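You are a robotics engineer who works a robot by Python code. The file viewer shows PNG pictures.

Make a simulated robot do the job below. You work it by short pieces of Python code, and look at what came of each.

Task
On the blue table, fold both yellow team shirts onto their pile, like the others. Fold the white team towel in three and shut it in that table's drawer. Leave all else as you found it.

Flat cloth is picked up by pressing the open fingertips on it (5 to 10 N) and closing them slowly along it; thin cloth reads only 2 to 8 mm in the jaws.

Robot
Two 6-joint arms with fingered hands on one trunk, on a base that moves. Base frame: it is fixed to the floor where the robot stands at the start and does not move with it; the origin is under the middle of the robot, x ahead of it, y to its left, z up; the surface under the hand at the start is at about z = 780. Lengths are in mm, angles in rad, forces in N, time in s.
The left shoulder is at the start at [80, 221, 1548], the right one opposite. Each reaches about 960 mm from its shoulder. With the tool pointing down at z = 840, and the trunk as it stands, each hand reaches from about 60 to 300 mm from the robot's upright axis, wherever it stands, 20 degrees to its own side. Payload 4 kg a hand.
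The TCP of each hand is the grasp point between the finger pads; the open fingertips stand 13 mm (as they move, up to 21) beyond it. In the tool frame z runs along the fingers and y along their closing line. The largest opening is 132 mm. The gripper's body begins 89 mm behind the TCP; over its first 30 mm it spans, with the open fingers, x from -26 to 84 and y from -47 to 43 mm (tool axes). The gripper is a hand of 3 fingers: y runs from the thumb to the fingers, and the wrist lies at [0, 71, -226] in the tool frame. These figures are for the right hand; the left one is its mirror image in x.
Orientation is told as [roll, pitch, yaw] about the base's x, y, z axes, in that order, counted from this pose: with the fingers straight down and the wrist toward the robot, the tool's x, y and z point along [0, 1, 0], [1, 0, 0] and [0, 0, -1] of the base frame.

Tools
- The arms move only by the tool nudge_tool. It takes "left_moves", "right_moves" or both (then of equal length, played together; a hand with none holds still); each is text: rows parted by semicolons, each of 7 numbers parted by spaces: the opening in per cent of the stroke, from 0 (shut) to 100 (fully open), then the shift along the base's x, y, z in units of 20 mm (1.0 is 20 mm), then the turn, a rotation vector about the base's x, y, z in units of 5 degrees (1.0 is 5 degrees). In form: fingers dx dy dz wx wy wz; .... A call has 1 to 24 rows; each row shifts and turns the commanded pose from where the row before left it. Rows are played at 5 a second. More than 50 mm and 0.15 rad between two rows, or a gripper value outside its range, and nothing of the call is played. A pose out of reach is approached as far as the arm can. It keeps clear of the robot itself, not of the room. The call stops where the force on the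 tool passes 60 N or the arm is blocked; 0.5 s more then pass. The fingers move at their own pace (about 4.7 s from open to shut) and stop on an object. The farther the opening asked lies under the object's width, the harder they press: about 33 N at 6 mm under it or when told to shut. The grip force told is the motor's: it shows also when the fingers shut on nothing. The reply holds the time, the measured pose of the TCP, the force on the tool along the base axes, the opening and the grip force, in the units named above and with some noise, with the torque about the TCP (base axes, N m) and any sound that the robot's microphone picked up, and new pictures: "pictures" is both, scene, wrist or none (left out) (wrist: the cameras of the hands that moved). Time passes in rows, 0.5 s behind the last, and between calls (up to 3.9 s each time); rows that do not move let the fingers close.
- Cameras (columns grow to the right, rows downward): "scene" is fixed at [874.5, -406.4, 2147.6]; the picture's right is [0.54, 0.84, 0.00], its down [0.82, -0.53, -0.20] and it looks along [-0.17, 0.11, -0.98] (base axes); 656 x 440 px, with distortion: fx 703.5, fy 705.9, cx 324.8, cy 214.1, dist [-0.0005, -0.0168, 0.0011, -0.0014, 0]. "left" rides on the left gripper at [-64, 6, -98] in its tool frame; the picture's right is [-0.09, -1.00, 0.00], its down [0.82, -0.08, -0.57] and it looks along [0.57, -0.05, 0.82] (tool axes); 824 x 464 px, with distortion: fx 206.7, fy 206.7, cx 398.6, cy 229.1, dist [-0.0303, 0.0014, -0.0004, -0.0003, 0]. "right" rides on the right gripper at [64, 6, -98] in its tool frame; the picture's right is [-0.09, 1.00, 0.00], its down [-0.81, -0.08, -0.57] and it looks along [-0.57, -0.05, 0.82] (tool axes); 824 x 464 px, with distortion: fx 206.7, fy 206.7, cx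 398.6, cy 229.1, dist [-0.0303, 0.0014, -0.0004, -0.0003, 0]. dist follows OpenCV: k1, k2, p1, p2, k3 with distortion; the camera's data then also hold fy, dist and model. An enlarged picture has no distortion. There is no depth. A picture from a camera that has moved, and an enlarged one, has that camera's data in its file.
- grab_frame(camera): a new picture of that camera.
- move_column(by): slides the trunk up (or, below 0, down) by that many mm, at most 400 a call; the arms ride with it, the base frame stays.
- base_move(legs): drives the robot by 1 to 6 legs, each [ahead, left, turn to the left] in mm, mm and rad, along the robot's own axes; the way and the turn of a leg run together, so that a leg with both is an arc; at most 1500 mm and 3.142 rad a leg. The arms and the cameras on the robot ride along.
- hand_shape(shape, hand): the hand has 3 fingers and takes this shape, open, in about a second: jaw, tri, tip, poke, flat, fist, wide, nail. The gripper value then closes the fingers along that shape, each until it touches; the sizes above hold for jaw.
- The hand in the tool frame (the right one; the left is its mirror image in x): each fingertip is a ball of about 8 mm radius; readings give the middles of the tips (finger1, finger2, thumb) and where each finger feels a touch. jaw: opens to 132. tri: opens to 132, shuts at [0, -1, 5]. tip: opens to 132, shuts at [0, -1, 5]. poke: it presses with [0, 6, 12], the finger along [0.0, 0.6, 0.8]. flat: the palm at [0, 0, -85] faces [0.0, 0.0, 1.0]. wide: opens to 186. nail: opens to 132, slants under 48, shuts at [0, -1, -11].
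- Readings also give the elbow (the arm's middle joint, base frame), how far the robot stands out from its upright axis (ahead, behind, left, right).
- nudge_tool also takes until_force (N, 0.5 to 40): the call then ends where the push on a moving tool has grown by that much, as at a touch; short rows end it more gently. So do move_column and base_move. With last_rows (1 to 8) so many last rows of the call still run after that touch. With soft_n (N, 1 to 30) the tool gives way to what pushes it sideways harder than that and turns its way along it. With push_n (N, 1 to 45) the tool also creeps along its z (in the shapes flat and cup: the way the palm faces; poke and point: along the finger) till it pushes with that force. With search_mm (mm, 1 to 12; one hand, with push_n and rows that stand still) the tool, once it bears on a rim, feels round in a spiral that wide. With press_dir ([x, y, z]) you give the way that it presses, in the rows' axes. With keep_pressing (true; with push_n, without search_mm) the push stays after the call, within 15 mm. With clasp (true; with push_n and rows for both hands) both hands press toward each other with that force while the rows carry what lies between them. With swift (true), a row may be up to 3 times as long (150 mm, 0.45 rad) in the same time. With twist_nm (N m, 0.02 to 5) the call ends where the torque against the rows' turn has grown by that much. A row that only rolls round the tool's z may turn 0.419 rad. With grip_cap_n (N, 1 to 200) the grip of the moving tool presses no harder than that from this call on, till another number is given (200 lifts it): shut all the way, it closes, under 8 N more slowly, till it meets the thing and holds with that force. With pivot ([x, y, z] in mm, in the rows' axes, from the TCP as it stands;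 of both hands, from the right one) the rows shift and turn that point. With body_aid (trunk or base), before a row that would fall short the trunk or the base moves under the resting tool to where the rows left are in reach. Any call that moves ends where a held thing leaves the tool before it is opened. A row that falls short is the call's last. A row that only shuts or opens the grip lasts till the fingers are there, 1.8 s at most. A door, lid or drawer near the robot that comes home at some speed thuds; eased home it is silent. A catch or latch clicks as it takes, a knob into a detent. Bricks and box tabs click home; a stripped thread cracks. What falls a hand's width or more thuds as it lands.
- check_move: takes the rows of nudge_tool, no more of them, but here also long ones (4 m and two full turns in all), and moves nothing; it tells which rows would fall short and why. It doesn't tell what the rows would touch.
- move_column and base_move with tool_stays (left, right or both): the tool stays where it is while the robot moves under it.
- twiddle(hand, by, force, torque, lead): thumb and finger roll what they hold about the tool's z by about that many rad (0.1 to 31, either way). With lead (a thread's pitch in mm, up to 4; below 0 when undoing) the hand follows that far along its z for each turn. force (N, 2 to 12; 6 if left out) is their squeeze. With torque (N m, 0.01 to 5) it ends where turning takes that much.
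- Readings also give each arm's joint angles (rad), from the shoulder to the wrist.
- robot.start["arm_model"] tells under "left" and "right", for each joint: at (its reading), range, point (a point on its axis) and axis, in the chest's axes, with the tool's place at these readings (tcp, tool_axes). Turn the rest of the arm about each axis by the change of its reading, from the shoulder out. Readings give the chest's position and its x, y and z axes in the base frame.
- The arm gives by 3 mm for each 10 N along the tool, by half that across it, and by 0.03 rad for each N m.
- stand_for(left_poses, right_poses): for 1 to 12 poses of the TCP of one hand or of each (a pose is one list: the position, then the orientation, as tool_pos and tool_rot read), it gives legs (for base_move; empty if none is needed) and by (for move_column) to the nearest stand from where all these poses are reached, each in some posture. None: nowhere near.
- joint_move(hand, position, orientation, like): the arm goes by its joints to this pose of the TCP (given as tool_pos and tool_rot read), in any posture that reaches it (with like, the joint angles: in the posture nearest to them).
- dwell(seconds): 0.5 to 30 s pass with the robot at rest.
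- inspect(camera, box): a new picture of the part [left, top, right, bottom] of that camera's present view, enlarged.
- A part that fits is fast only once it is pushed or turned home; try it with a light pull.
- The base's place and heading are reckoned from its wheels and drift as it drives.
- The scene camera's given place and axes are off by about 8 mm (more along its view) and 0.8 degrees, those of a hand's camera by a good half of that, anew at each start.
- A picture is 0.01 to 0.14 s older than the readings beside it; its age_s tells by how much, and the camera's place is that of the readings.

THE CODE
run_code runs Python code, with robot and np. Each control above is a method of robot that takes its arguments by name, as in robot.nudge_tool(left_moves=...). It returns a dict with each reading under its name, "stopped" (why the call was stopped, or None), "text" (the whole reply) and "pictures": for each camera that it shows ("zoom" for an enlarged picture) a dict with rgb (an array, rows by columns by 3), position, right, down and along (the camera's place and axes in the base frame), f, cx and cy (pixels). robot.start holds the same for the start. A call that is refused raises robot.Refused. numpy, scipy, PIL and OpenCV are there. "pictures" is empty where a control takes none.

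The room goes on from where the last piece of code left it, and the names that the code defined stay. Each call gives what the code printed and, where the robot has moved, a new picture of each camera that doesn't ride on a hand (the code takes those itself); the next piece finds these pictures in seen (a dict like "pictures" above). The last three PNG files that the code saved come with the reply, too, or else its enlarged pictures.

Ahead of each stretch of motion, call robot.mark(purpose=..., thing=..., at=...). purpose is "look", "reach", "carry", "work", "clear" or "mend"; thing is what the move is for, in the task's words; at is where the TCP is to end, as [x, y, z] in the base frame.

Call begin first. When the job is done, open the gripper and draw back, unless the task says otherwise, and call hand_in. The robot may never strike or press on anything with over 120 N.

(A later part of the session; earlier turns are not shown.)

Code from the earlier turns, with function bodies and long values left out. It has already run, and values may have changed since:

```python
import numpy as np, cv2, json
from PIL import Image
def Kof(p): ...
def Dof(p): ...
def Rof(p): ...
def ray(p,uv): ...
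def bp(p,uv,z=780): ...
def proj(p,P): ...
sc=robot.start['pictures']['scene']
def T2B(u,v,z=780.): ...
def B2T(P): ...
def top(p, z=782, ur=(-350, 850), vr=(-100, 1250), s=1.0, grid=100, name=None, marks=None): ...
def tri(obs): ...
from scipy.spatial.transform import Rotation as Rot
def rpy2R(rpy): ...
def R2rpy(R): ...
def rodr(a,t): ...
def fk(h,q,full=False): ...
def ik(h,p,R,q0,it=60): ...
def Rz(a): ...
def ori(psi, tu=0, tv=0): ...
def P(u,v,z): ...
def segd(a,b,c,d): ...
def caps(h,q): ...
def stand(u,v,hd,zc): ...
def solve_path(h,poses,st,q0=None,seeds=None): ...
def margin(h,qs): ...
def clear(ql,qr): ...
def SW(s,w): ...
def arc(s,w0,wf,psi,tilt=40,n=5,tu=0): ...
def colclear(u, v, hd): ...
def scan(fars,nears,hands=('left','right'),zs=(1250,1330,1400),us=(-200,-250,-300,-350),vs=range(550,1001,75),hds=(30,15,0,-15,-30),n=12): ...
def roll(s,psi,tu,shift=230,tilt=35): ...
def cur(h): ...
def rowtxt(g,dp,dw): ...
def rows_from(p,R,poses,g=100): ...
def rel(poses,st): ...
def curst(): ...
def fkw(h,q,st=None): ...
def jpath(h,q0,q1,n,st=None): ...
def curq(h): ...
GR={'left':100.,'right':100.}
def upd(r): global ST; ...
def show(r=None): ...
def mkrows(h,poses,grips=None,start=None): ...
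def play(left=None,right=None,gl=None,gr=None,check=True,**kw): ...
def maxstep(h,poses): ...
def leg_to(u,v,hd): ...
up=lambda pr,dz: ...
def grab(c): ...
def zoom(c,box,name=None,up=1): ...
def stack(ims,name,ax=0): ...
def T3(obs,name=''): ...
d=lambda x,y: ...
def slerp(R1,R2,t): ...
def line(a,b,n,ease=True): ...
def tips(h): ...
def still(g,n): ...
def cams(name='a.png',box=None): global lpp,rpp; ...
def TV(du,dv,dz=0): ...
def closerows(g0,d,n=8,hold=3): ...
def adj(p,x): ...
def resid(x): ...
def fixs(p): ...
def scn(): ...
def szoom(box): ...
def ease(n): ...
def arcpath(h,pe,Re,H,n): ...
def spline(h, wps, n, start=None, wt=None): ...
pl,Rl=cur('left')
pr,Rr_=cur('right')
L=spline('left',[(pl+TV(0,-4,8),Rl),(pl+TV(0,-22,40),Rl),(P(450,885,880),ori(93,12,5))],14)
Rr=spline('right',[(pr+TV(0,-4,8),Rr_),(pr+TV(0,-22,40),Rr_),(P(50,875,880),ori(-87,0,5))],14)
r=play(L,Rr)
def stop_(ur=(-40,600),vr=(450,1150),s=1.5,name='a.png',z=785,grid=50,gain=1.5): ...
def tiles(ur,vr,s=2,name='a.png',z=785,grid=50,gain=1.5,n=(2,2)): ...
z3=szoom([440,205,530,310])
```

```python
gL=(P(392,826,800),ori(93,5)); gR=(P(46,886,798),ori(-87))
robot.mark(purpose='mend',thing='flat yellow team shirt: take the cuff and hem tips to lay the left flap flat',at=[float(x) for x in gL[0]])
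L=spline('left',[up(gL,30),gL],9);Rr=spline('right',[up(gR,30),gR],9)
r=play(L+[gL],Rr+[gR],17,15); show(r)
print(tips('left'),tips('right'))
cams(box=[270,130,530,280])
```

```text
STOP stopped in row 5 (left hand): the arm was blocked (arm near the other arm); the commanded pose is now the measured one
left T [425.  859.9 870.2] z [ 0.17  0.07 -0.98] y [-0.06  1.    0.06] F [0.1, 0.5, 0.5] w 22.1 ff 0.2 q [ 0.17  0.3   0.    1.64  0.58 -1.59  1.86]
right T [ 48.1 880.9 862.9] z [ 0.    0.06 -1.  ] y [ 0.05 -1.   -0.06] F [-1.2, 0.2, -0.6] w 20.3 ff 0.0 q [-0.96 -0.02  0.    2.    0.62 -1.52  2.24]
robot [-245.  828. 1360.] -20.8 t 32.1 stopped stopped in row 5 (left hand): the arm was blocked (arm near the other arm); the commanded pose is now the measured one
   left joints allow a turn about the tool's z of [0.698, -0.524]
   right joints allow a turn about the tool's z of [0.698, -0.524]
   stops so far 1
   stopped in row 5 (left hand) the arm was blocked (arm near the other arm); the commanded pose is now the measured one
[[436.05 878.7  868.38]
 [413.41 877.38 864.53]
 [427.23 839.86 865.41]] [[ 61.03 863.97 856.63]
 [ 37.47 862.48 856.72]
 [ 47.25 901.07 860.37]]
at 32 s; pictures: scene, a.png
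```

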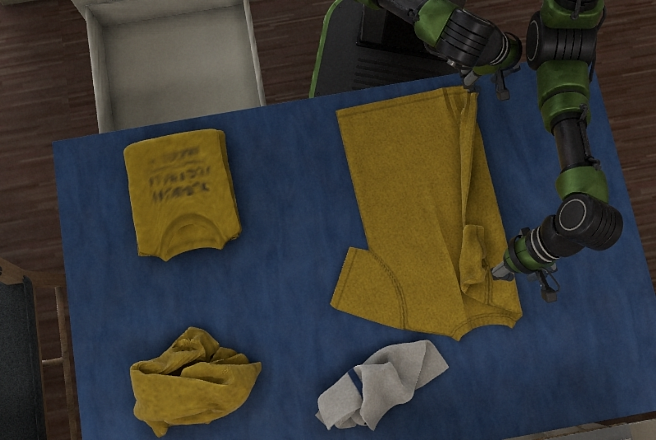

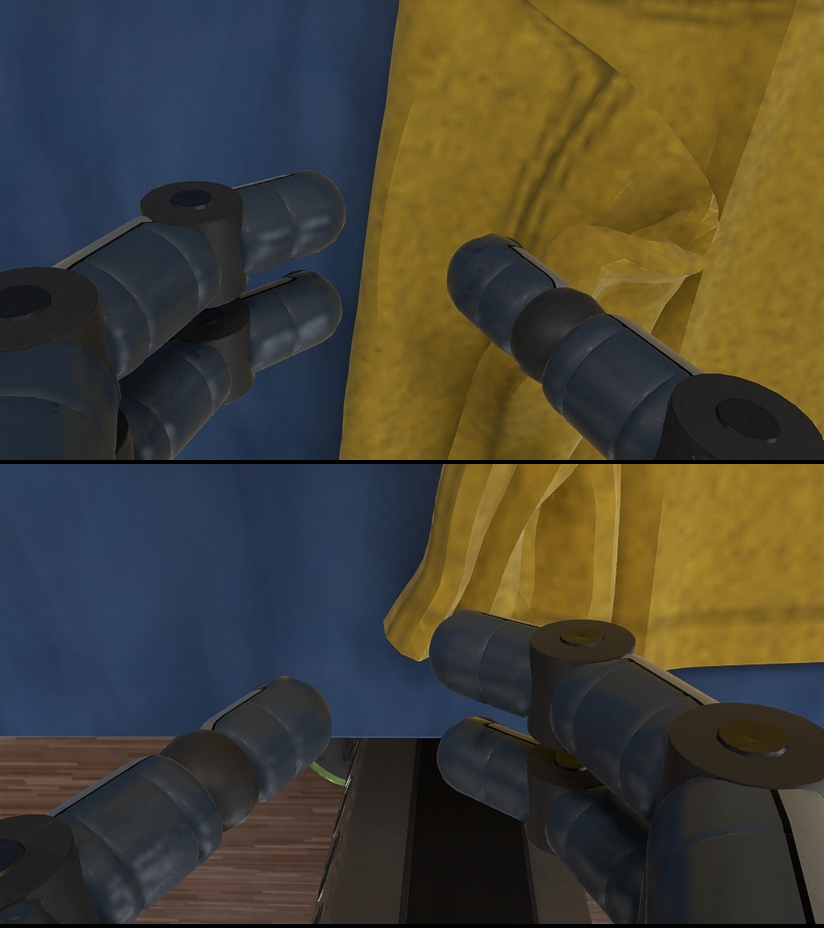

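```python
def pairs(ql,qr):
    cl=caps('left',ql);cr=caps('right',qr)
    return np.array([[segd(x[0],x[1],y[0],y[1])-x[2]-y[2] for y in cr] for x in cl]).round(0)
print(pairs(curq('left'),curq('right')))
def test(L,Rr,verbose=True,st=None):
    st=st or curst()
    ql,wl=solve_path('left',L,st,curq('left')) if L else (None,0)
    qr,wr=solve_path('right',Rr,st,curq('right')) if Rr else (None,0)
    n=len(L or Rr)
    if ql is None: ql=np.tile(curq('left'),(n,1))
    if qr is None: qr=np.tile(curq('right'),(n,1))
    d,db=clear(ql,qr)
    if verbose: print('err',round(wl,1),round(wr,1),'clear',round(d),round(db),'margins',margin('left',ql).round(2),margin('right',qr).round(2))
    return wl,wr,d,db
for tl,tr,tur in [(0,0,0),(-10,0,0),(0,12,0),(-10,12,0),(0,20,0),(0,12,-10)]:
    print(tl,tr,tur,end=' ');test([(P(392,826,800),ori(93,5,tl))],[(P(46,886,798),ori(-87,tur,tr))])
```

```text
[[311.  71.  -9.  16.  24.]
 [344.  85.   4.  29.  37.]
 [551. 244. 237. 267. 215.]
 [576. 292. 273. 299. 243.]
 [584. 300. 281. 307. 251.]]
0 0 0 err 0.2 0.1 clear 10 -8 margins [1.74 1.4  1.08 2.21 0.56 1.16] [0.87 1.13 0.74 2.29 0.61 0.83]
-10 0 0 err 0.0 0.1 clear 19 -8 margins [1.66 1.38 1.1  2.02 0.57 1.25] [0.87 1.13 0.74 2.29 0.61 0.83]
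0 12 0 err 0.2 0.0 clear 33 6 margins [1.74 1.4  1.08 2.21 0.56 1.16] [0.97 1.06 0.73 2.06 0.7  1.  ]
-10 12 0 err 0.0 0.0 clear 40 6 margins [1.66 1.38 1.1  2.02 0.57 1.25] [0.97 1.06 0.73 2.06 0.7  1.  ]
0 20 0 err 0.2 0.0 clear 47 15 margins [1.74 1.4  1.08 2.21 0.56 1.16] [1.04 1.02 0.75 1.89 0.74 1.13]
0 12 -10 err 0.2 0.0 clear 36 12 margins [1.74 1.4  1.08 2.21 0.56 1.16] [1.02 1.14 0.83 1.98 0.57 0.93]
at 32 s; pictures: none, as the robot has not moved
```

```python
gL=(P(392,826,800),ori(93,5,-3)); gR=(P(46,886,799),ori(-87,0,7))
L=[cur('left')]*2+spline('left',[up(gL,25),gL],8);Rr=line(cur('right'),gR,6)+[gR]*4
test(L,Rr)
r=play(L,Rr,17,15); show(r)
print(tips('left'),tips('right'))
cams(box=[270,130,530,280])
```

```text
err 0.4 0.4 clear -4 -1 margins [1.7  1.39 0.93 2.16 0.42 1.11] [0.92 1.08 0.59 2.16 0.51 0.79]
left T [392.2 826.2 801.3] z [ 0.09 -0.05 -0.99] y [-0.05  1.   -0.06] F [1.1, 0.2, 2.1] w 22.5 ff 0.0 q [ 0.15  0.23  0.    1.51  0.7  -1.45  1.82]
right T [ 45.5 885.5 799.2] z [ 0.    0.12 -0.99] y [ 0.05 -0.99 -0.12] F [-0.7, -0.7, -0.1] w 20.3 ff 0.0 q [-0.95 -0.08  0.    1.85  0.69 -1.33  2.09]
robot [-245.  828. 1360.] -20.8 t 34.8 stopped None
   left joints allow a turn about the tool's z of [1.047, -1.047]
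   right joints allow a turn about the tool's z of [0.698, -1.047]
   stops so far 1
[[403.6  845.92 796.31]
 [379.82 843.92 793.62]
 [394.13 805.74 798.81]] [[ 58.45 869.01 792.03]
 [ 34.9  867.49 791.96]
 [ 44.6  905.82 797.8 ]]
at 35 s; pictures: scene, a.png
```

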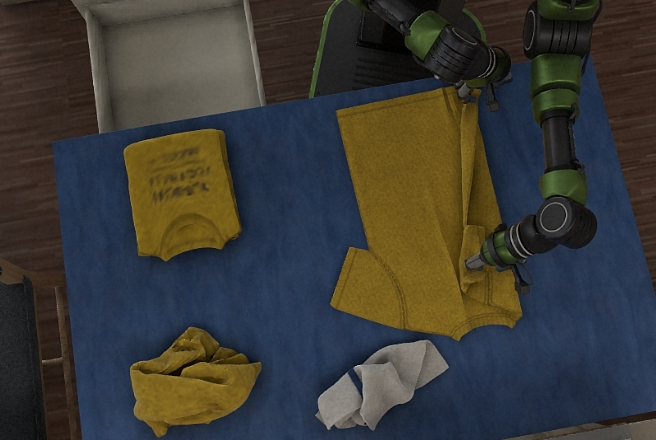

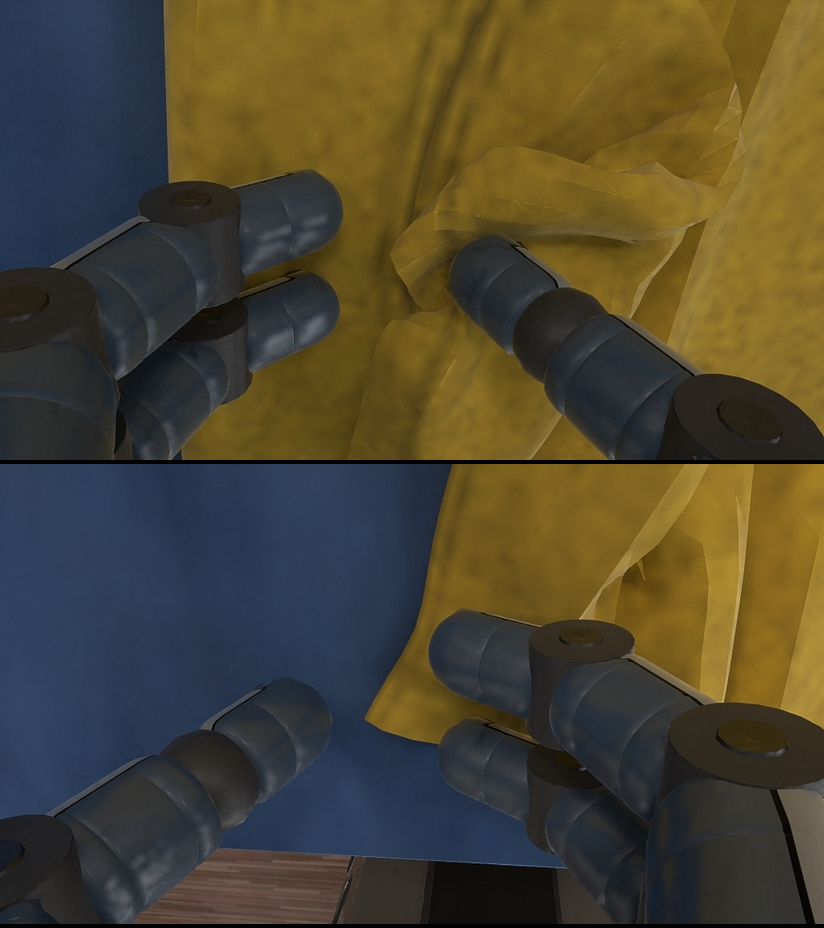

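```python
pl,Rl=cur('left');pr,Rr_=cur('right')
L=[(pl,Rl)]*2+line((pl,Rl),(pl+TV(0,10,-1),Rl),6,False)+[(pl+TV(0,10,-1),Rl)]*2
a=(pr+TV(-1,0,-3),ori(-87,0,-1))
Rr=line((pr,Rr_),a,2,False)+line(a,(a[0]+TV(0,-7,-2),a[1]),6,False)+[(a[0]+TV(0,-7,-2),a[1])]*2
test(L,Rr)
r=play(L,Rr,[17,17,14,11,8,5,2,0,0,0],[15,15,12,10,7,5,2,0,0,0]); show(r)
print(tips('left'),tips('right'))
cams(box=[270,130,530,280])
```

```text
err 0.1 0.0 clear 11 -10 margins [1.7  1.39 1.07 2.15 0.55 1.18] [0.86 1.11 0.73 2.23 0.61 0.82]
left T [392.7 836.2 799.6] z [ 0.09 -0.05 -0.99] y [-0.05  1.   -0.06] F [0.4, -0.1, 0.2] w 3.2 ff 32.8 q [ 0.17  0.23  0.    1.51  0.71 -1.46  1.8 ]
right T [ 44.4 878.2 794.3] z [-0.   -0.01 -1.  ] y [ 0.05 -1.    0.01] F [-0.6, 0.6, -0.7] w 2.9 ff 33.0 q [-1.   -0.04  0.    1.83  0.56 -1.4   2.17]
robot [-245.  828. 1360.] -20.8 t 37.4 stopped None
   left_mean force [0.34, -0.07, 0.21]
   right_mean force [-0.89, 0.36, -0.62]
   left joints allow a turn about the tool's z of [0.873, -1.047]
   right joints allow a turn about the tool's z of [0.698, -0.873]
   stops so far 1
[[404.36 839.24 799.52]
 [380.52 837.54 797.31]
 [392.47 839.34 802.04]] [[ 56.65 877.33 793.38]
 [ 32.84 876.89 793.14]
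 [ 44.77 876.97 797.22]]
at 37 s; pictures: scene, a.png
```

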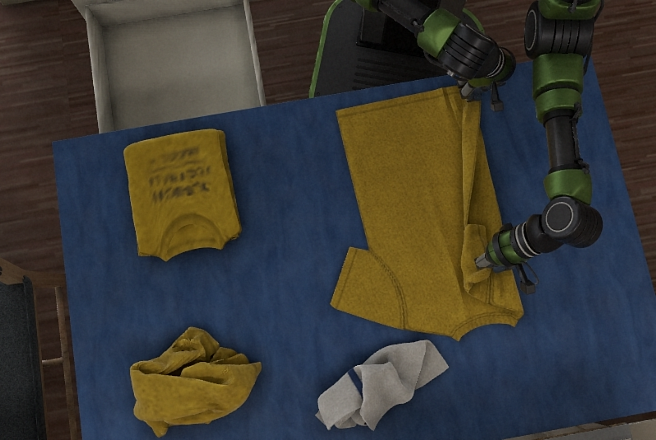

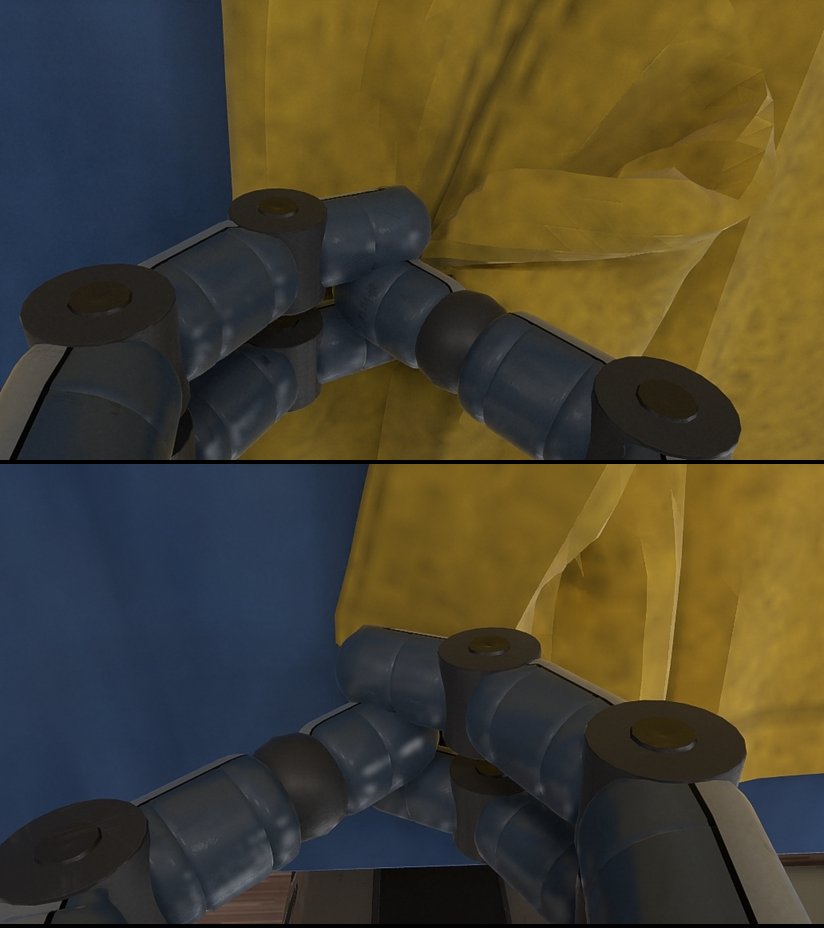

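```python
pl,Rl=cur('left');pr,Rr_=cur('right')
L=line((pl,Rl),(pl+TV(0,15,40),Rl),5);Rr=line((pr,Rr_),(pr+TV(0,0,35),ori(-87,0,10)),5)
test(L,Rr)
r=play(L,Rr); show(r)
cams(box=[250,100,550,330])
```

```text
err 0.2 0.3 clear 23 -5 margins [1.67 1.39 0.97 2.15 0.45 1.15] [0.89 1.06 0.63 2.1  0.61 0.85]
STOP stopped in row 4 (left hand): the held thing left the tool; the commanded pose is now the measured one
left T [391.8 846.1 826.9] z [ 0.09 -0.05 -0.99] y [-0.05  1.   -0.06] F [0.1, -0.4, -0.6] w 1.3 ff 24.6 q [ 0.19  0.23  0.    1.59  0.71 -1.53  1.84]
right T [ 44.4 878.2 818.5] z [-0.    0.11 -0.99] y [ 0.05 -0.99 -0.11] F [-0.5, 0.2, -1.3] w 0.0 ff 18.8 q [-0.94 -0.08  0.    1.91  0.69 -1.4   2.12]
robot [-245.  828. 1360.] -20.8 t 38.6 stopped stopped in row 4 (left hand): the held thing left the tool; the commanded pose is now the measured one
   left joints allow a turn about the tool's z of [0.698, -1.047]
   right joints allow a turn about the tool's z of [0.698, -0.873]
   stops so far 1
   stopped in row 4 (left hand) the held thing left the tool; the commanded pose is now the measured one
at 39 s; pictures: scene, a.png
```

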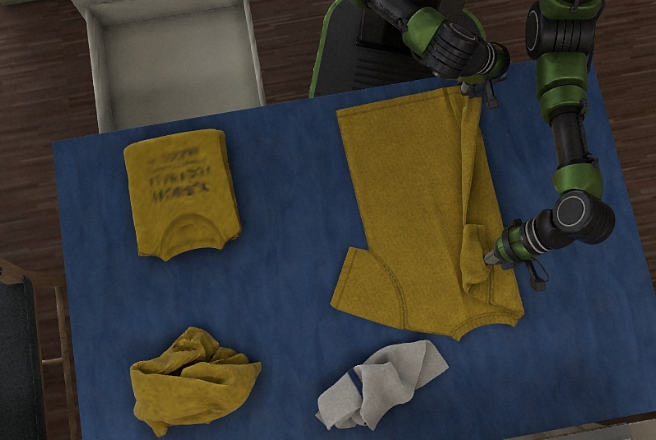

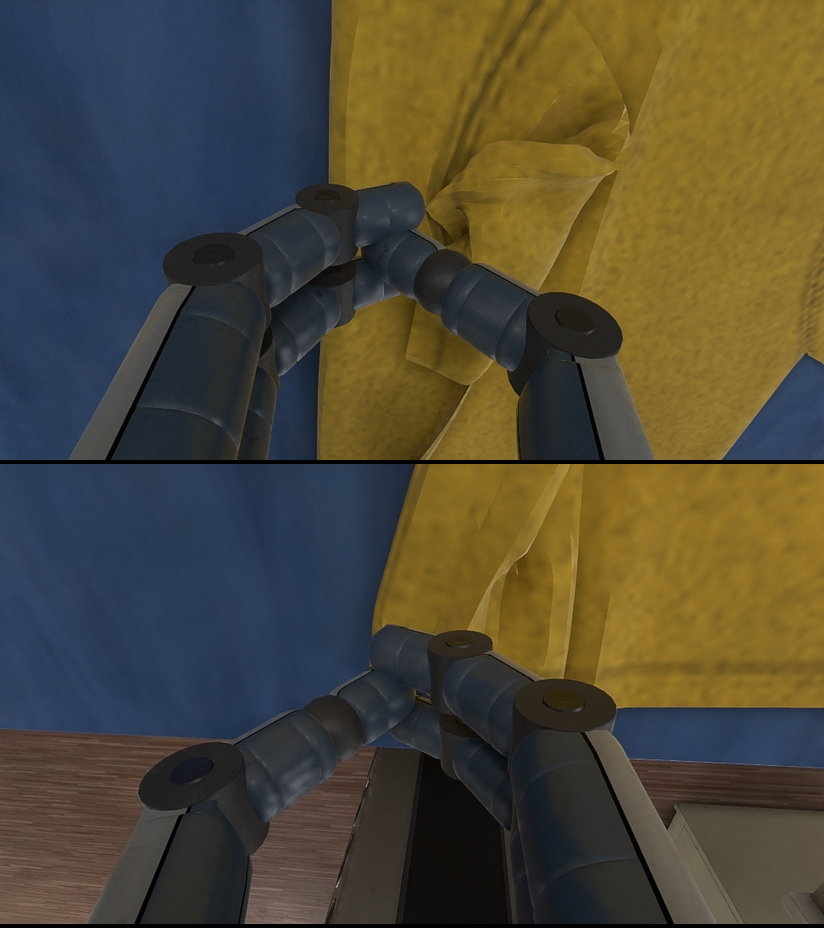

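```python
r=upd(robot.nudge_tool(left_moves=still(20,4),right_moves=still(20,4)));GR.update(left=20,right=20); show(r)
cams(box=[250,100,550,330])
stack([top(lpp,z=790,ur=(300,480),vr=(760,900),s=4,grid=20),top(rpp,z=787,ur=(0,140),vr=(800,940),s=4,grid=20)],'b.png',1)
```

```text
left T [392.  846.  826.9] z [ 0.09 -0.05 -0.99] y [-0.05  1.   -0.06] F [0.4, -0.4, -0.7] w 28.3 ff 0.1 q [ 0.19  0.23  0.    1.59  0.71 -1.53  1.84]
right T [ 44.4 878.4 818.6] z [-0.    0.12 -0.99] y [ 0.05 -0.99 -0.12] F [-0.5, 0.1, -1.1] w 27.4 ff 0.0 q [-0.94 -0.08  0.    1.91  0.69 -1.4   2.12]
robot [-245.  828. 1360.] -20.8 t 40.2 stopped None
   left_mean force [0.34, -0.32, -0.61]
   right_mean force [-0.7, 0.25, -1.28]
   left joints allow a turn about the tool's z of [0.698, -1.047]
   right joints allow a turn about the tool's z of [0.698, -0.873]
   stops so far 1
at 40 s; pictures: scene, a.png, b.png
```

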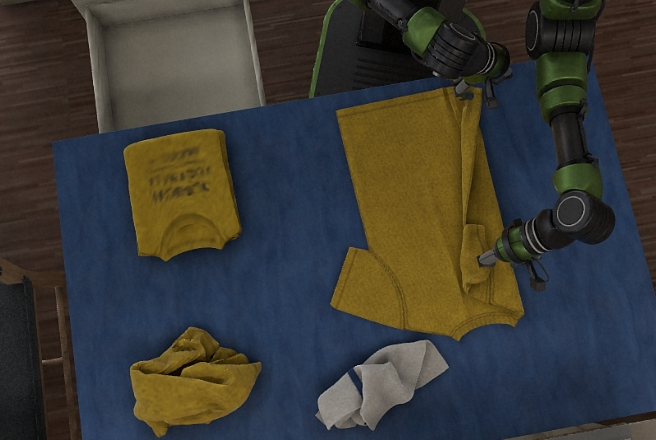

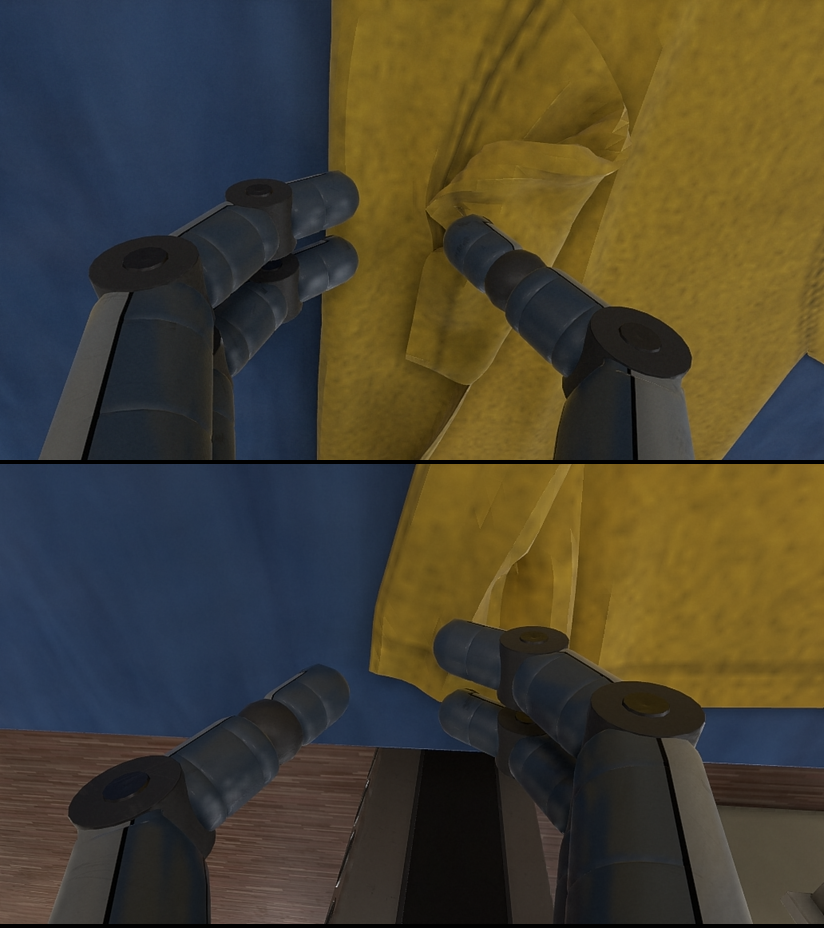

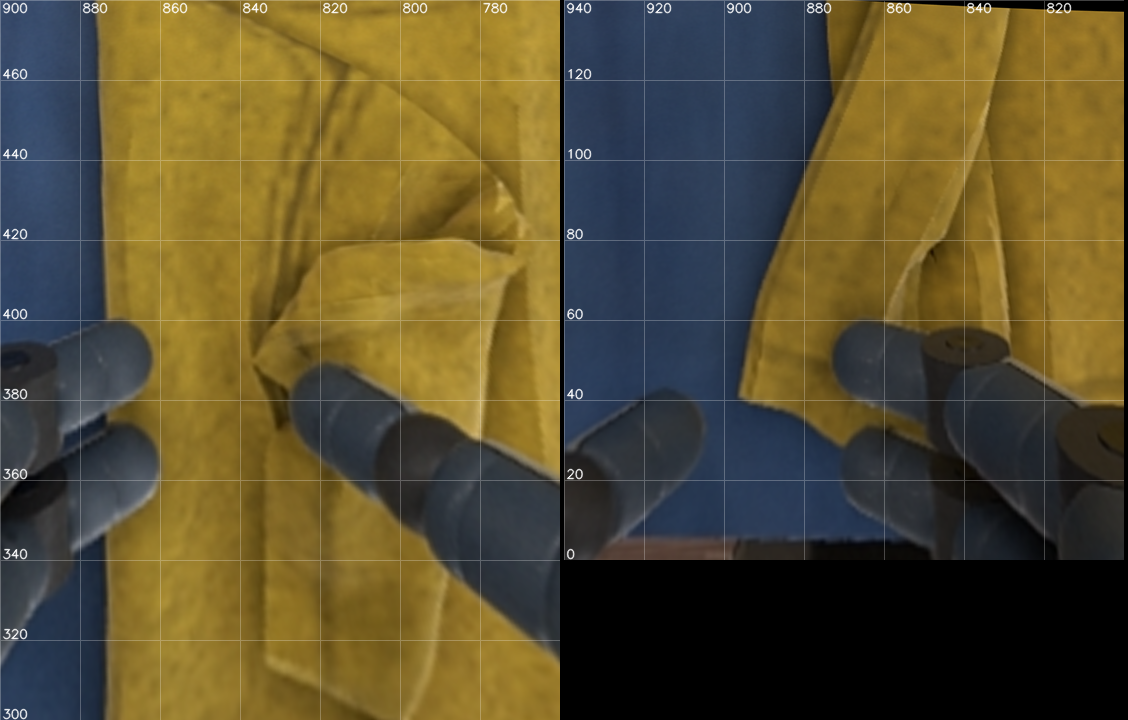

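```python
for psi in (-17,-40,-60,-107):
    for tv in (0,8):
        print(psi,tv,end=' ');test([(P(390,813,798),ori(93,4,-2))],line(cur('right'),(P(62,880,797),ori(psi,0,tv)),4)[-1:])
```

```text
-17 0 err 0.0 58.5 clear -18 -4 margins [1.75 1.41 1.11 2.18 0.57 1.15] [0.9  1.37 1.04 2.23 0.   1.86]
-17 8 err 0.0 38.4 clear 9 3 margins [1.75 1.41 1.11 2.18 0.57 1.15] [0.95 1.32 0.99 2.15 0.   1.95]
-40 0 err 0.0 0.4 clear 3 -1 margins [1.75 1.41 1.11 2.18 0.57 1.15] [0.92 1.3  0.95 2.15 0.1  1.53]
-40 8 err 0.0 0.0 clear 27 7 margins [1.75 1.41 1.11 2.18 0.57 1.15] [0.99 1.26 0.92 2.05 0.14 1.62]
-60 0 err 0.0 0.0 clear 15 1 margins [1.75 1.41 1.11 2.18 0.57 1.15] [0.93 1.24 0.87 2.16 0.31 1.26]
-60 8 err 0.0 0.0 clear 32 9 margins [1.75 1.41 1.11 2.18 0.57 1.15] [1.   1.19 0.85 2.04 0.35 1.35]
-107 0 err 0.0 0.0 clear 14 -10 margins [1.75 1.41 1.11 2.18 0.57 1.15] [0.86 1.1  0.72 2.45 0.78 0.52]
-107 8 err 0.0 0.3 clear 31 1 margins [1.75 1.41 1.11 2.18 0.57 1.15] [0.93 1.05 0.71 2.28 0.86 0.62]
at 40 s; pictures: none, as the robot has not moved
```

```python
gL=(P(389,814,801),ori(93,2,0)); gR=(P(58,876,798),ori(-100,0,1))
L=[cur('left')]*1+spline('left',[up(gL,18),gL],6);Rr=line(cur('right'),gR,5)+[gR]*2
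test(L,Rr)
r=play(L,Rr,16,13)
r=upd(robot.nudge_tool(left_moves=still(16,4),right_moves=still(13,4),push_n=6)); show(r)
print(tips('left'),tips('right'))
cams('a.png',box=[270,130,530,280])
r=upd(robot.nudge_tool(left_moves=closerows(16,TV(0,0),5),right_moves=closerows(13,TV(0,-2),5),push_n=6)); GR.update(left=0,right=0); show(r)
print(tips('left'),tips('right'))
cams('b.png',box=[270,130,530,280])
```

```text
err 0.3 0.3 clear 18 -5 margins [1.68 1.39 1.   2.15 0.48 1.09] [0.89 1.08 0.67 2.19 0.63 0.66]
left T [388.8 814.  799.7] z [ 0.04 -0.   -1.  ] y [-0.05  1.   -0.01] F [-0.1, 1.1, 6.2] w 20.5 ff 0.0 q [ 0.11  0.27  0.    1.46  0.66 -1.47  1.88]
right T [ 58.3 876.3 797.2] z [ 0.01  0.02 -1.  ] y [-0.17 -0.98 -0.02] F [-1.4, 0.2, 5.8] w 17.5 ff 0.1 q [-0.99 -0.06  0.    1.85  0.5  -1.27  2.35]
robot [-245.  828. 1360.] -20.8 t 43.9 stopped None
   left_mean force [0.06, 0.79, 3.83]
   right_mean force [-1.27, 0.17, 3.46]
   left joints allow a turn about the tool's z of [0.873, -1.047]
   right joints allow a turn about the tool's z of [0.524, -1.222]
   stops so far 1
[[399.29 833.4  794.8 ]
 [375.91 832.24 794.41]
 [389.71 794.74 795.63]] [[ 67.29 858.46 792.06]
 [ 43.32 861.88 792.28]
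 [ 60.71 892.5  793.98]]
left T [389.1 813.9 796.1] z [ 0.04 -0.   -1.  ] y [-0.06  1.   -0.  ] F [-0.4, 0.7, 5.4] w 6.1 ff 32.9 q [ 0.11  0.27  0.    1.45  0.66 -1.46  1.88]
right T [ 57.9 874.  792.5] z [ 0.    0.02 -1.  ] y [-0.17 -0.98 -0.02] F [-1.6, -1.2, 6.6] w 4.3 ff 32.9 q [-0.98 -0.06  0.    1.84  0.5  -1.26  2.34]
robot [-245.  828. 1360.] -20.8 t 47.2 stopped None
   left_mean force [-0.22, 0.33, 4.99]
   right_mean force [-1.13, -0.71, 4.52]
   left joints allow a turn about the tool's z of [1.047, -1.047]
   right joints allow a turn about the tool's z of [0.524, -1.222]
   stops so far 1
[[400.64 820.18 793.92]
 [376.17 821.71 792.18]
 [389.04 810.53 796.91]] [[ 69.7  871.59 791.59]
 [ 45.29 870.84 790.8 ]
 [ 58.76 876.95 792.86]]
at 50 s; pictures: scene, a.png, b.png
```

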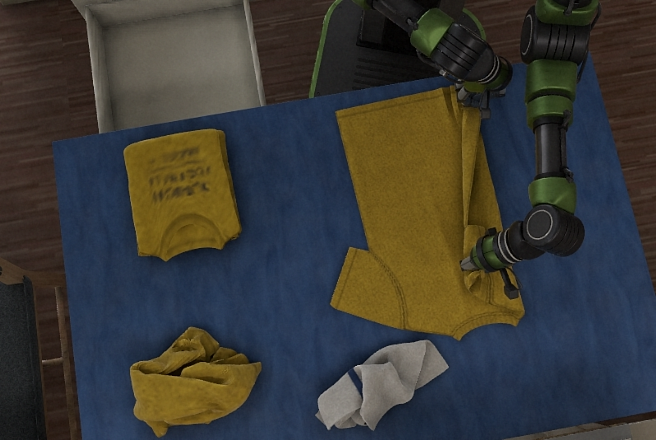

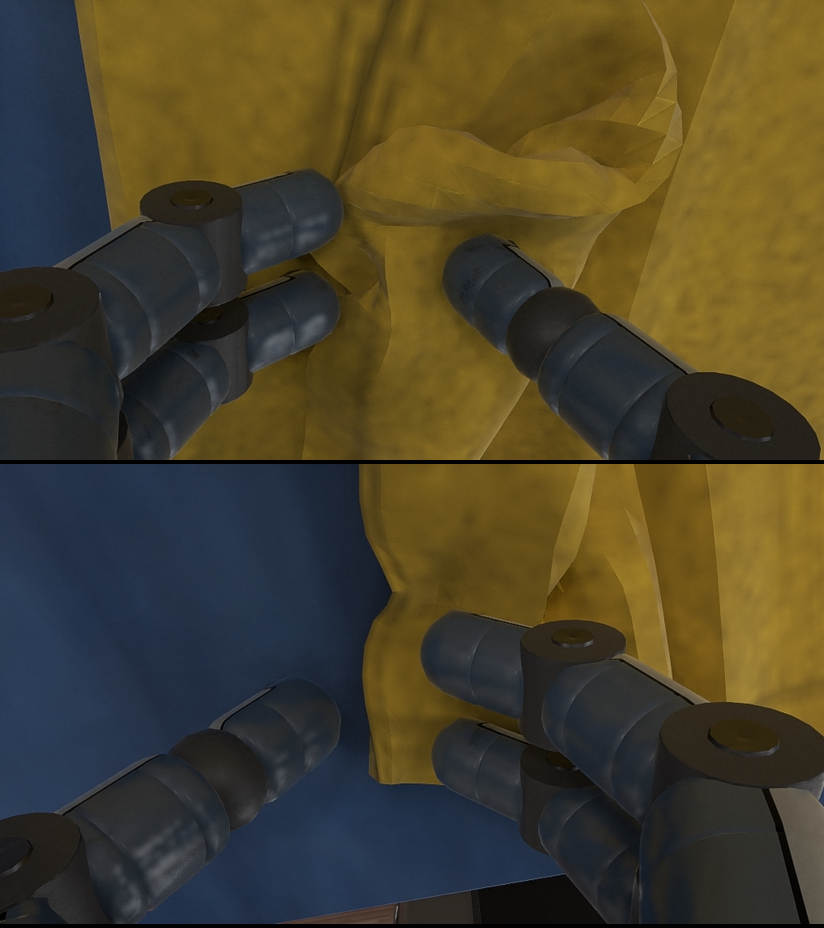

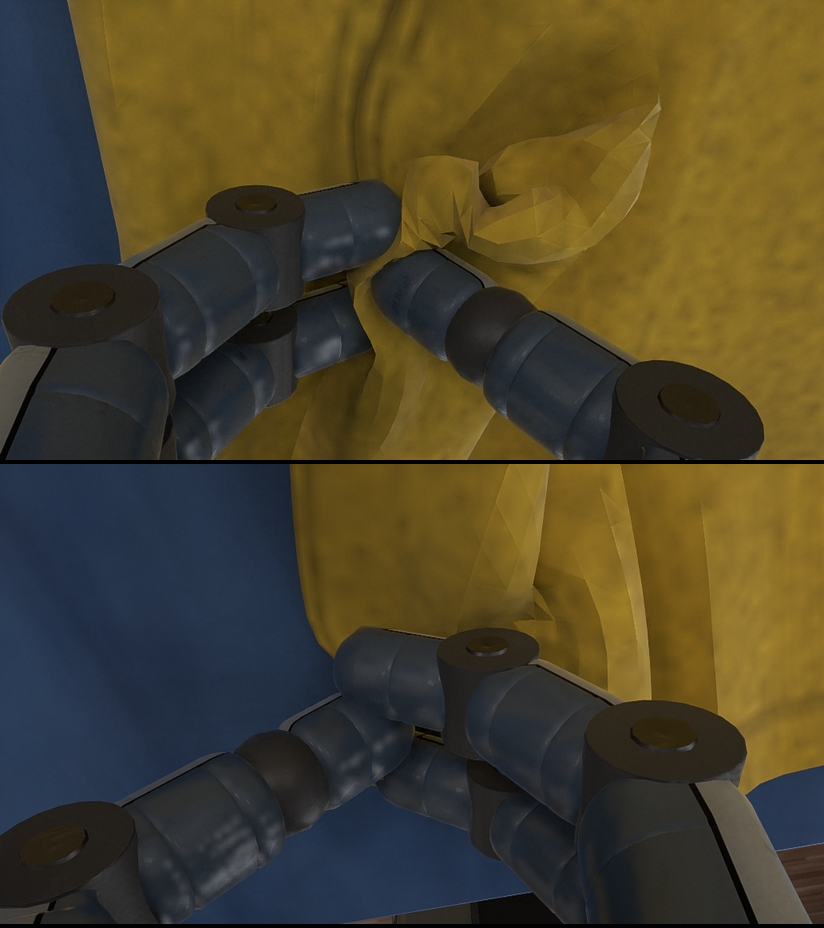

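```python
pl,Rl=cur('left');pr,Rr_=cur('right')
L=line((pl,Rl),(pl+TV(0,35,55),Rl),6);Rr=line((pr,Rr_),(pr+TV(-4,0,35),ori(-92,0,10)),6)
test(L,Rr)
r=play(L,Rr); show(r)
cams(box=[220,80,580,380])
```

```text
err 0.4 0.4 clear 24 -3 margins [1.69 1.43 0.97 2.19 0.38 1.08] [0.91 1.07 0.64 2.13 0.65 0.69]
left T [389.1 849.4 848.4] z [ 0.04 -0.   -1.  ] y [-0.06  1.   -0.  ] F [0.3, -0.1, -0.3] w 5.8 ff 33.0 q [ 0.18  0.27  0.    1.61  0.67 -1.63  1.92]
right T [ 53.8 873.5 824.7] z [-0.01  0.17 -0.99] y [-0.03 -0.98 -0.17] F [-0.2, -0.1, -1.2] w 4.1 ff 33.0 q [-0.89 -0.09  0.    1.92  0.73 -1.35  2.15]
robot [-245.  828. 1360.] -20.8 t 54.5 stopped None
   left joints allow a turn about the tool's z of [0.524, -1.047]
   right joints allow a turn about the tool's z of [0.698, -1.047]
   stops so far 1
at 55 s; pictures: scene, a.png
```

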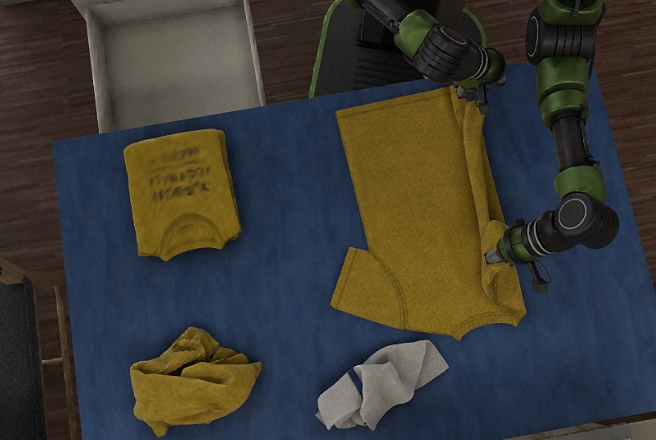

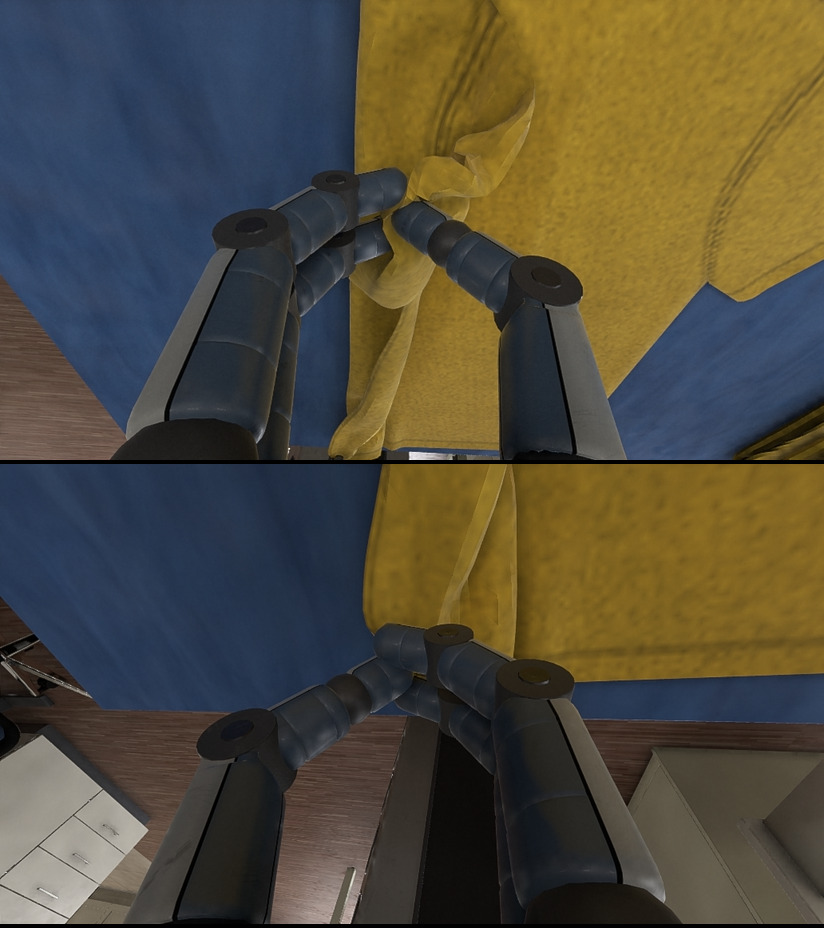

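```python
robot.mark(purpose='mend',thing='flat yellow team shirt: lay the left flap flat',at=[float(x) for x in P(395,765,812)])
L=spline('left',[(P(388,925,905),ori(93,6,0)),(P(386,962,915),ori(93,6,0))],8)
Rr=spline('right',[(P(52,895,842),ori(-88,0,10)),(P(51,912,845),ori(-87,0,10))],8)
test(L,Rr)
r=play(L,Rr); show(r)
cams()
_=tiles((-20,560),(560,1040),1.6,'b.png')
```

```text
err 0.2 0.1 clear 14 -3 margins [1.45 1.41 0.75 2.12 0.13 1.08] [0.9  1.07 0.64 2.12 0.62 0.83]
left T [385.8 962.4 914.7] z [ 0.1   0.   -0.99] y [-0.05  1.   -0.  ] F [0.0, 0.1, -0.4] w 5.8 ff 32.7 q [ 0.42  0.25  0.    1.83  0.75 -1.88  1.83]
right T [ 51.7 912.8 844.9] z [ 0.    0.17 -0.99] y [ 0.05 -0.98 -0.17] F [-1.0, -0.6, -1.9] w 4.1 ff 33.4 q [-0.98 -0.02  0.    1.92  0.71 -1.37  2.18]
robot [-245.  828. 1360.] -20.8 t 57.1 stopped None
   left joints allow a turn about the tool's z of [0.175, -1.222]
   right joints allow a turn about the tool's z of [0.698, -1.047]
   stops so far 1
at 57 s; pictures: scene, a.png, b.png
```

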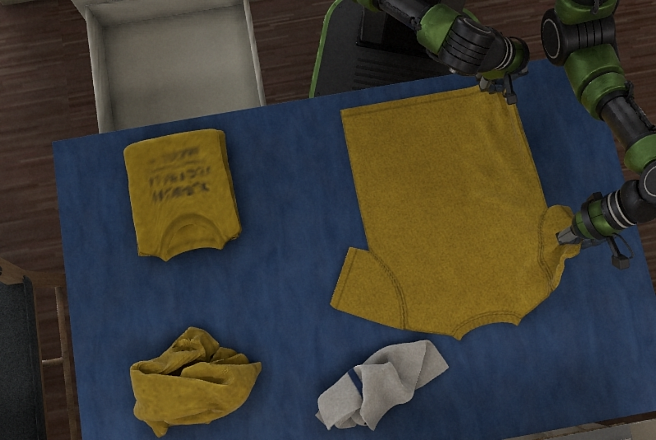

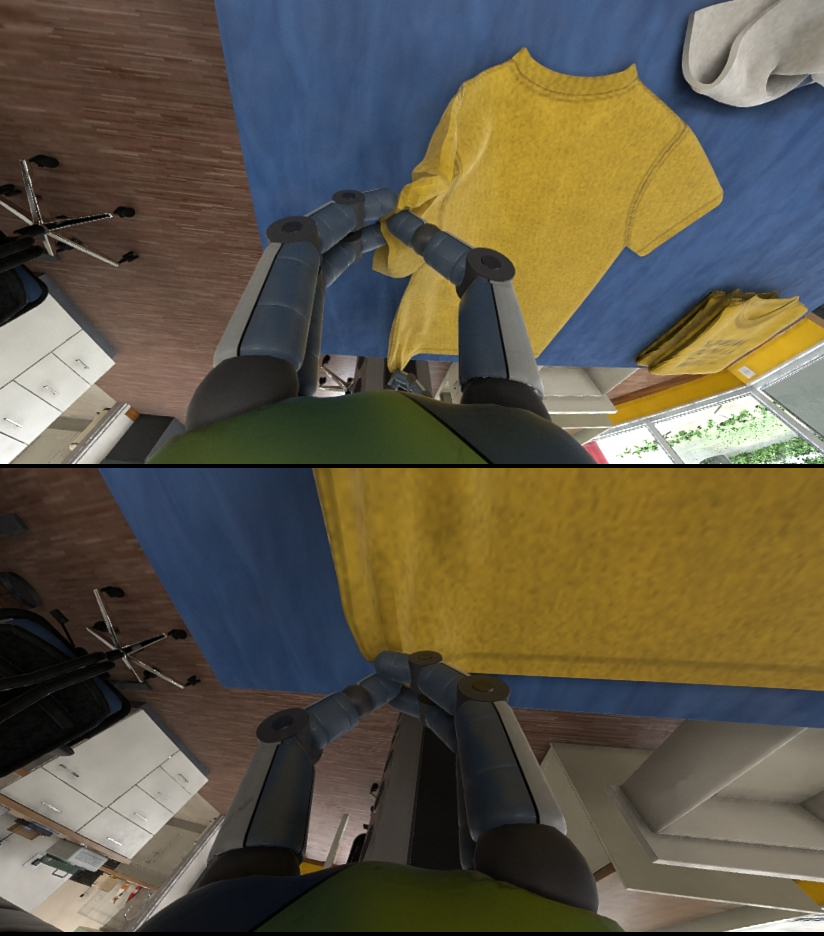

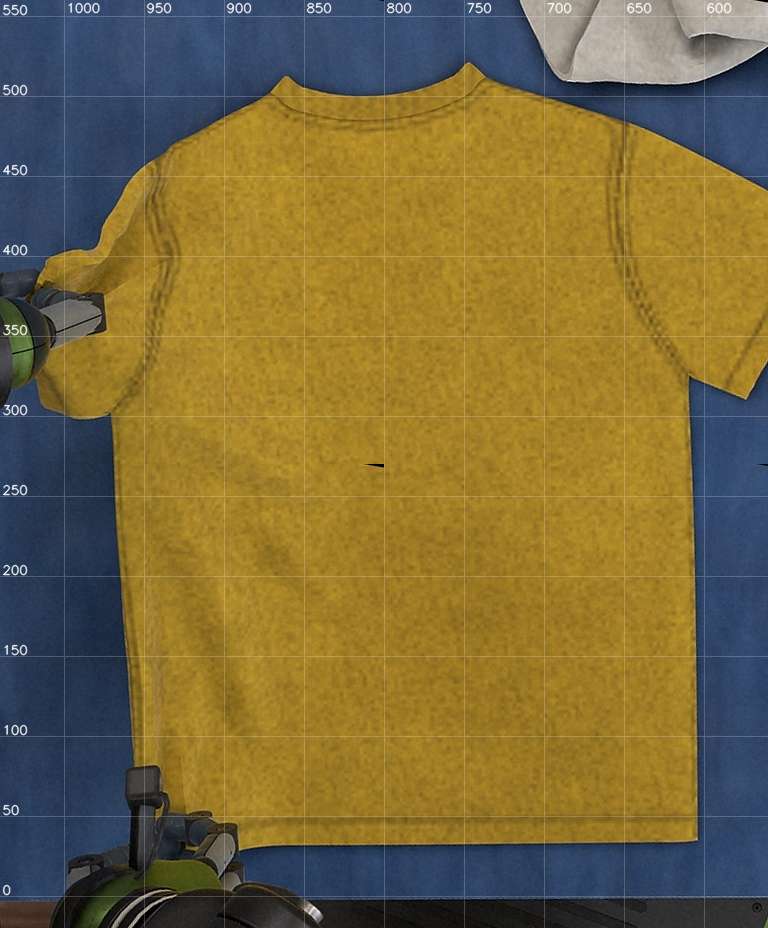

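```python
L=spline('left',[(P(388,905,925),ori(92,8,12)),(P(392,835,895),ori(92,10,32)),(P(394,788,826),ori(92,10,50))],14)
Rr=spline('right',[(P(53,888,852),ori(-88,0,22)),(P(55,862,844),ori(-88,0,36)),(P(56,845,822),ori(-88,0,50))],14)
test(L,Rr)
r=play(L,Rr); show(r)
cams()
_=tiles((-20,560),(560,1040),1.6,'b.png')
```

```text
err 0.0 0.0 clear 14 -1 margins [1.49 1.41 0.72 2.16 0.14 0.8 ] [0.92 0.97 0.62 1.28 0.52 0.85]
left T [393.9 787.2 826. ] z [ 0.16  0.76 -0.63] y [-0.1   0.65  0.75] F [-1.1, 2.6, 1.4] w 5.6 ff 33.1 q [-0.3   0.51  0.    1.1  -0.25 -1.56  2.19]
right T [ 55.7 843.6 822.1] z [-0.    0.76 -0.64] y [ 0.04 -0.64 -0.76] F [0.7, 0.0, -2.9] w 3.6 ff 33.1 q [-0.47 -0.18  0.    1.66  1.58 -1.48  1.44]
robot [-245.  828. 1360.] -20.8 t 61.4 stopped None
   left joints allow a turn about the tool's z of [1.047, -0.698]
   right joints allow a turn about the tool's z of [1.222, -0.873]
   stops so far 1
at 61 s; pictures: scene, a.png, b.png
```

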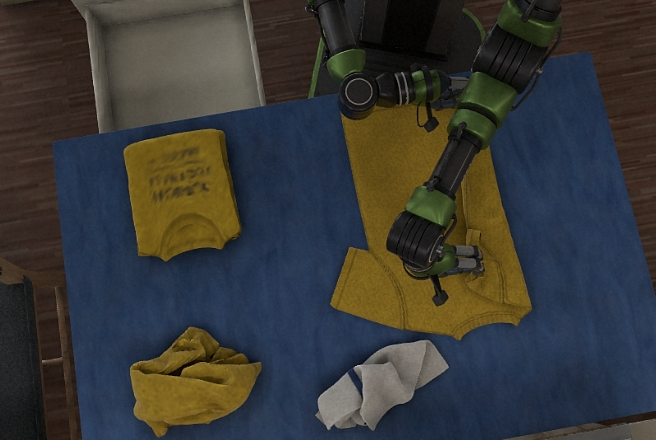

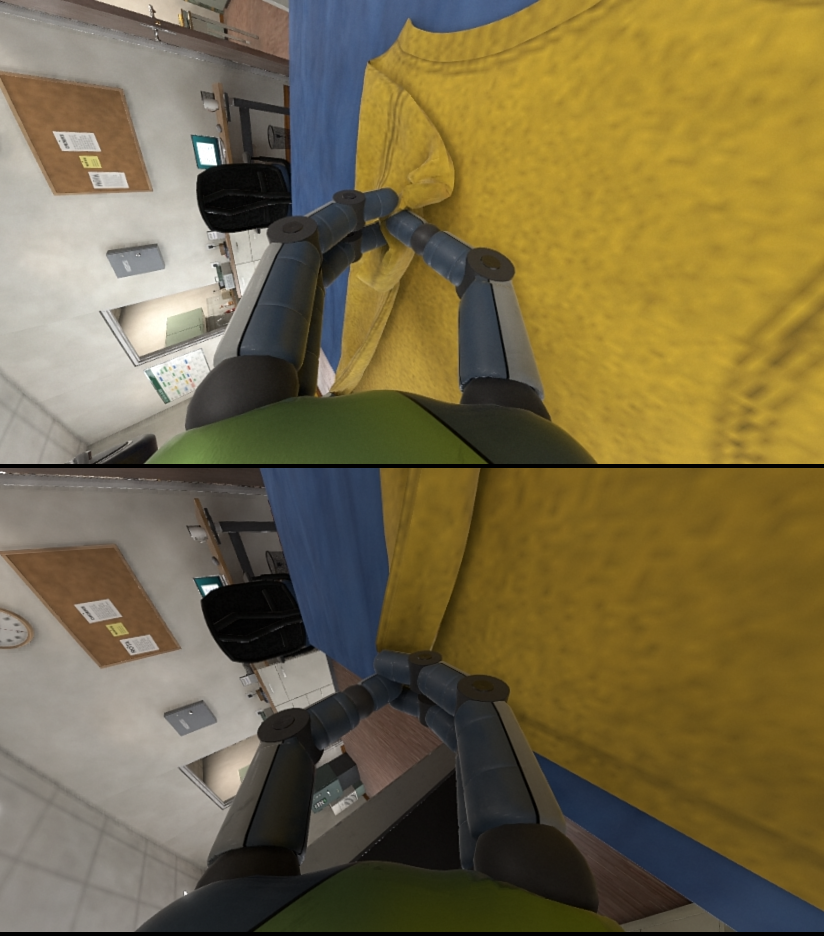

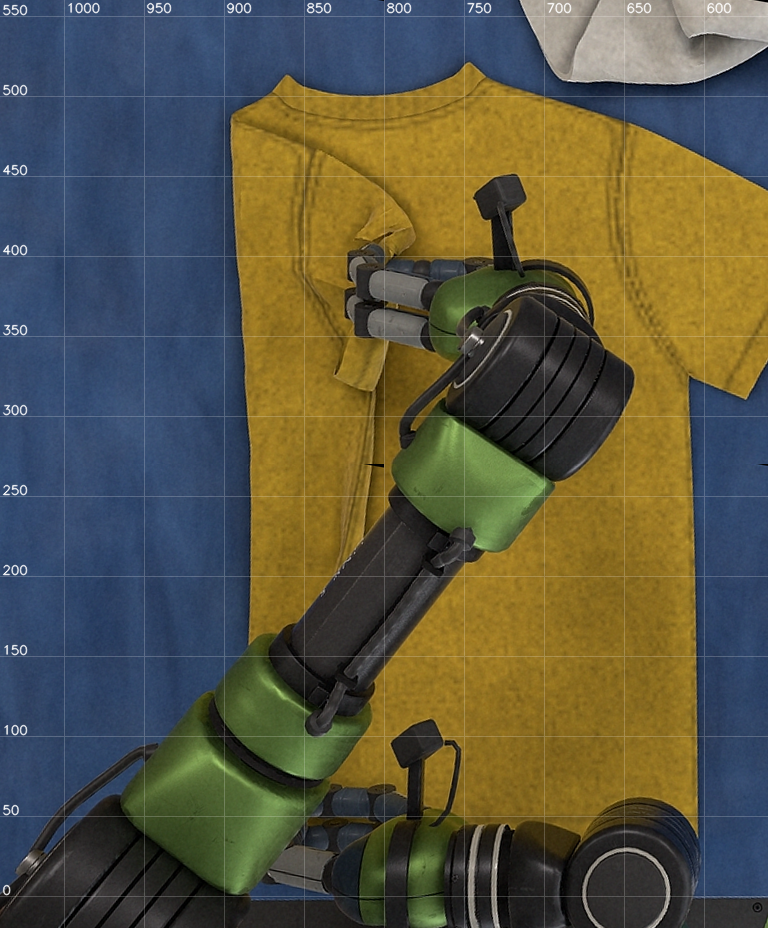

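```python
pl,Rl=cur('left');pr,Rr_=cur('right')
a=(pl+TV(0,3,-6),Rl);b=(pr+TV(0,2,-3),Rr_)
L=line((pl,Rl),a,2)+[a]*3;Rr=line((pr,Rr_),b,2)+[b]*3
L+=spline('left',[(a[0]+TV(0,-22,22),Rl),(P(415,810,875),ori(92,10,28)),(P(455,893,880),ori(92,12,3))],16,start=a)
Rr+=spline('right',[(b[0]+TV(0,-22,22),Rr_),(P(58,845,865),ori(-88,0,32)),(P(65,872,860),ori(-88,0,10))],16,start=b)
test(L,Rr);print(maxstep('left',L),maxstep('right',Rr))
g=[0,0,8,15,15]+[15]*16
robot.mark(purpose='reach',thing='flat yellow team shirt (folded left edge)',at=[float(x) for x in P(455,885,800)])
r=play(L,Rr,g,g); show(r)
cams()
_=tiles((-20,560),(560,1040),1.6,'b.png')
```

```text
err 0.4 0.3 clear 26 10 margins [1.54 1.5  0.98 2.25 0.37 0.79] [1.01 0.96 0.58 1.28 0.45 0.86]
(np.float64(15.461381870391692), np.float64(0.07673693492755722)) (np.float64(12.187968980578177), np.float64(0.06585138095705953))
left T [454.7 894.8 880. ] z [ 0.2   0.06 -0.98] y [-0.05  1.    0.05] F [0.5, -0.1, 0.3] w 18.4 ff 0.0 q [ 0.26  0.35  0.    1.58  0.61 -1.61  1.77]
right T [ 65.5 872.7 860.3] z [-0.    0.18 -0.98] y [ 0.03 -0.98 -0.18] F [-0.5, -0.4, -0.3] w 16.9 ff 0.0 q [-0.86 -0.04  0.    1.98  0.76 -1.47  2.14]
robot [-245.  828. 1360.] -20.8 t 67.8 stopped None
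   left joints allow a turn about the tool's z of [0.698, -1.222]
   right joints allow a turn about the tool's z of [0.698, -0.873]
   stops so far 1
at 68 s; pictures: scene, a.png, b.png
```

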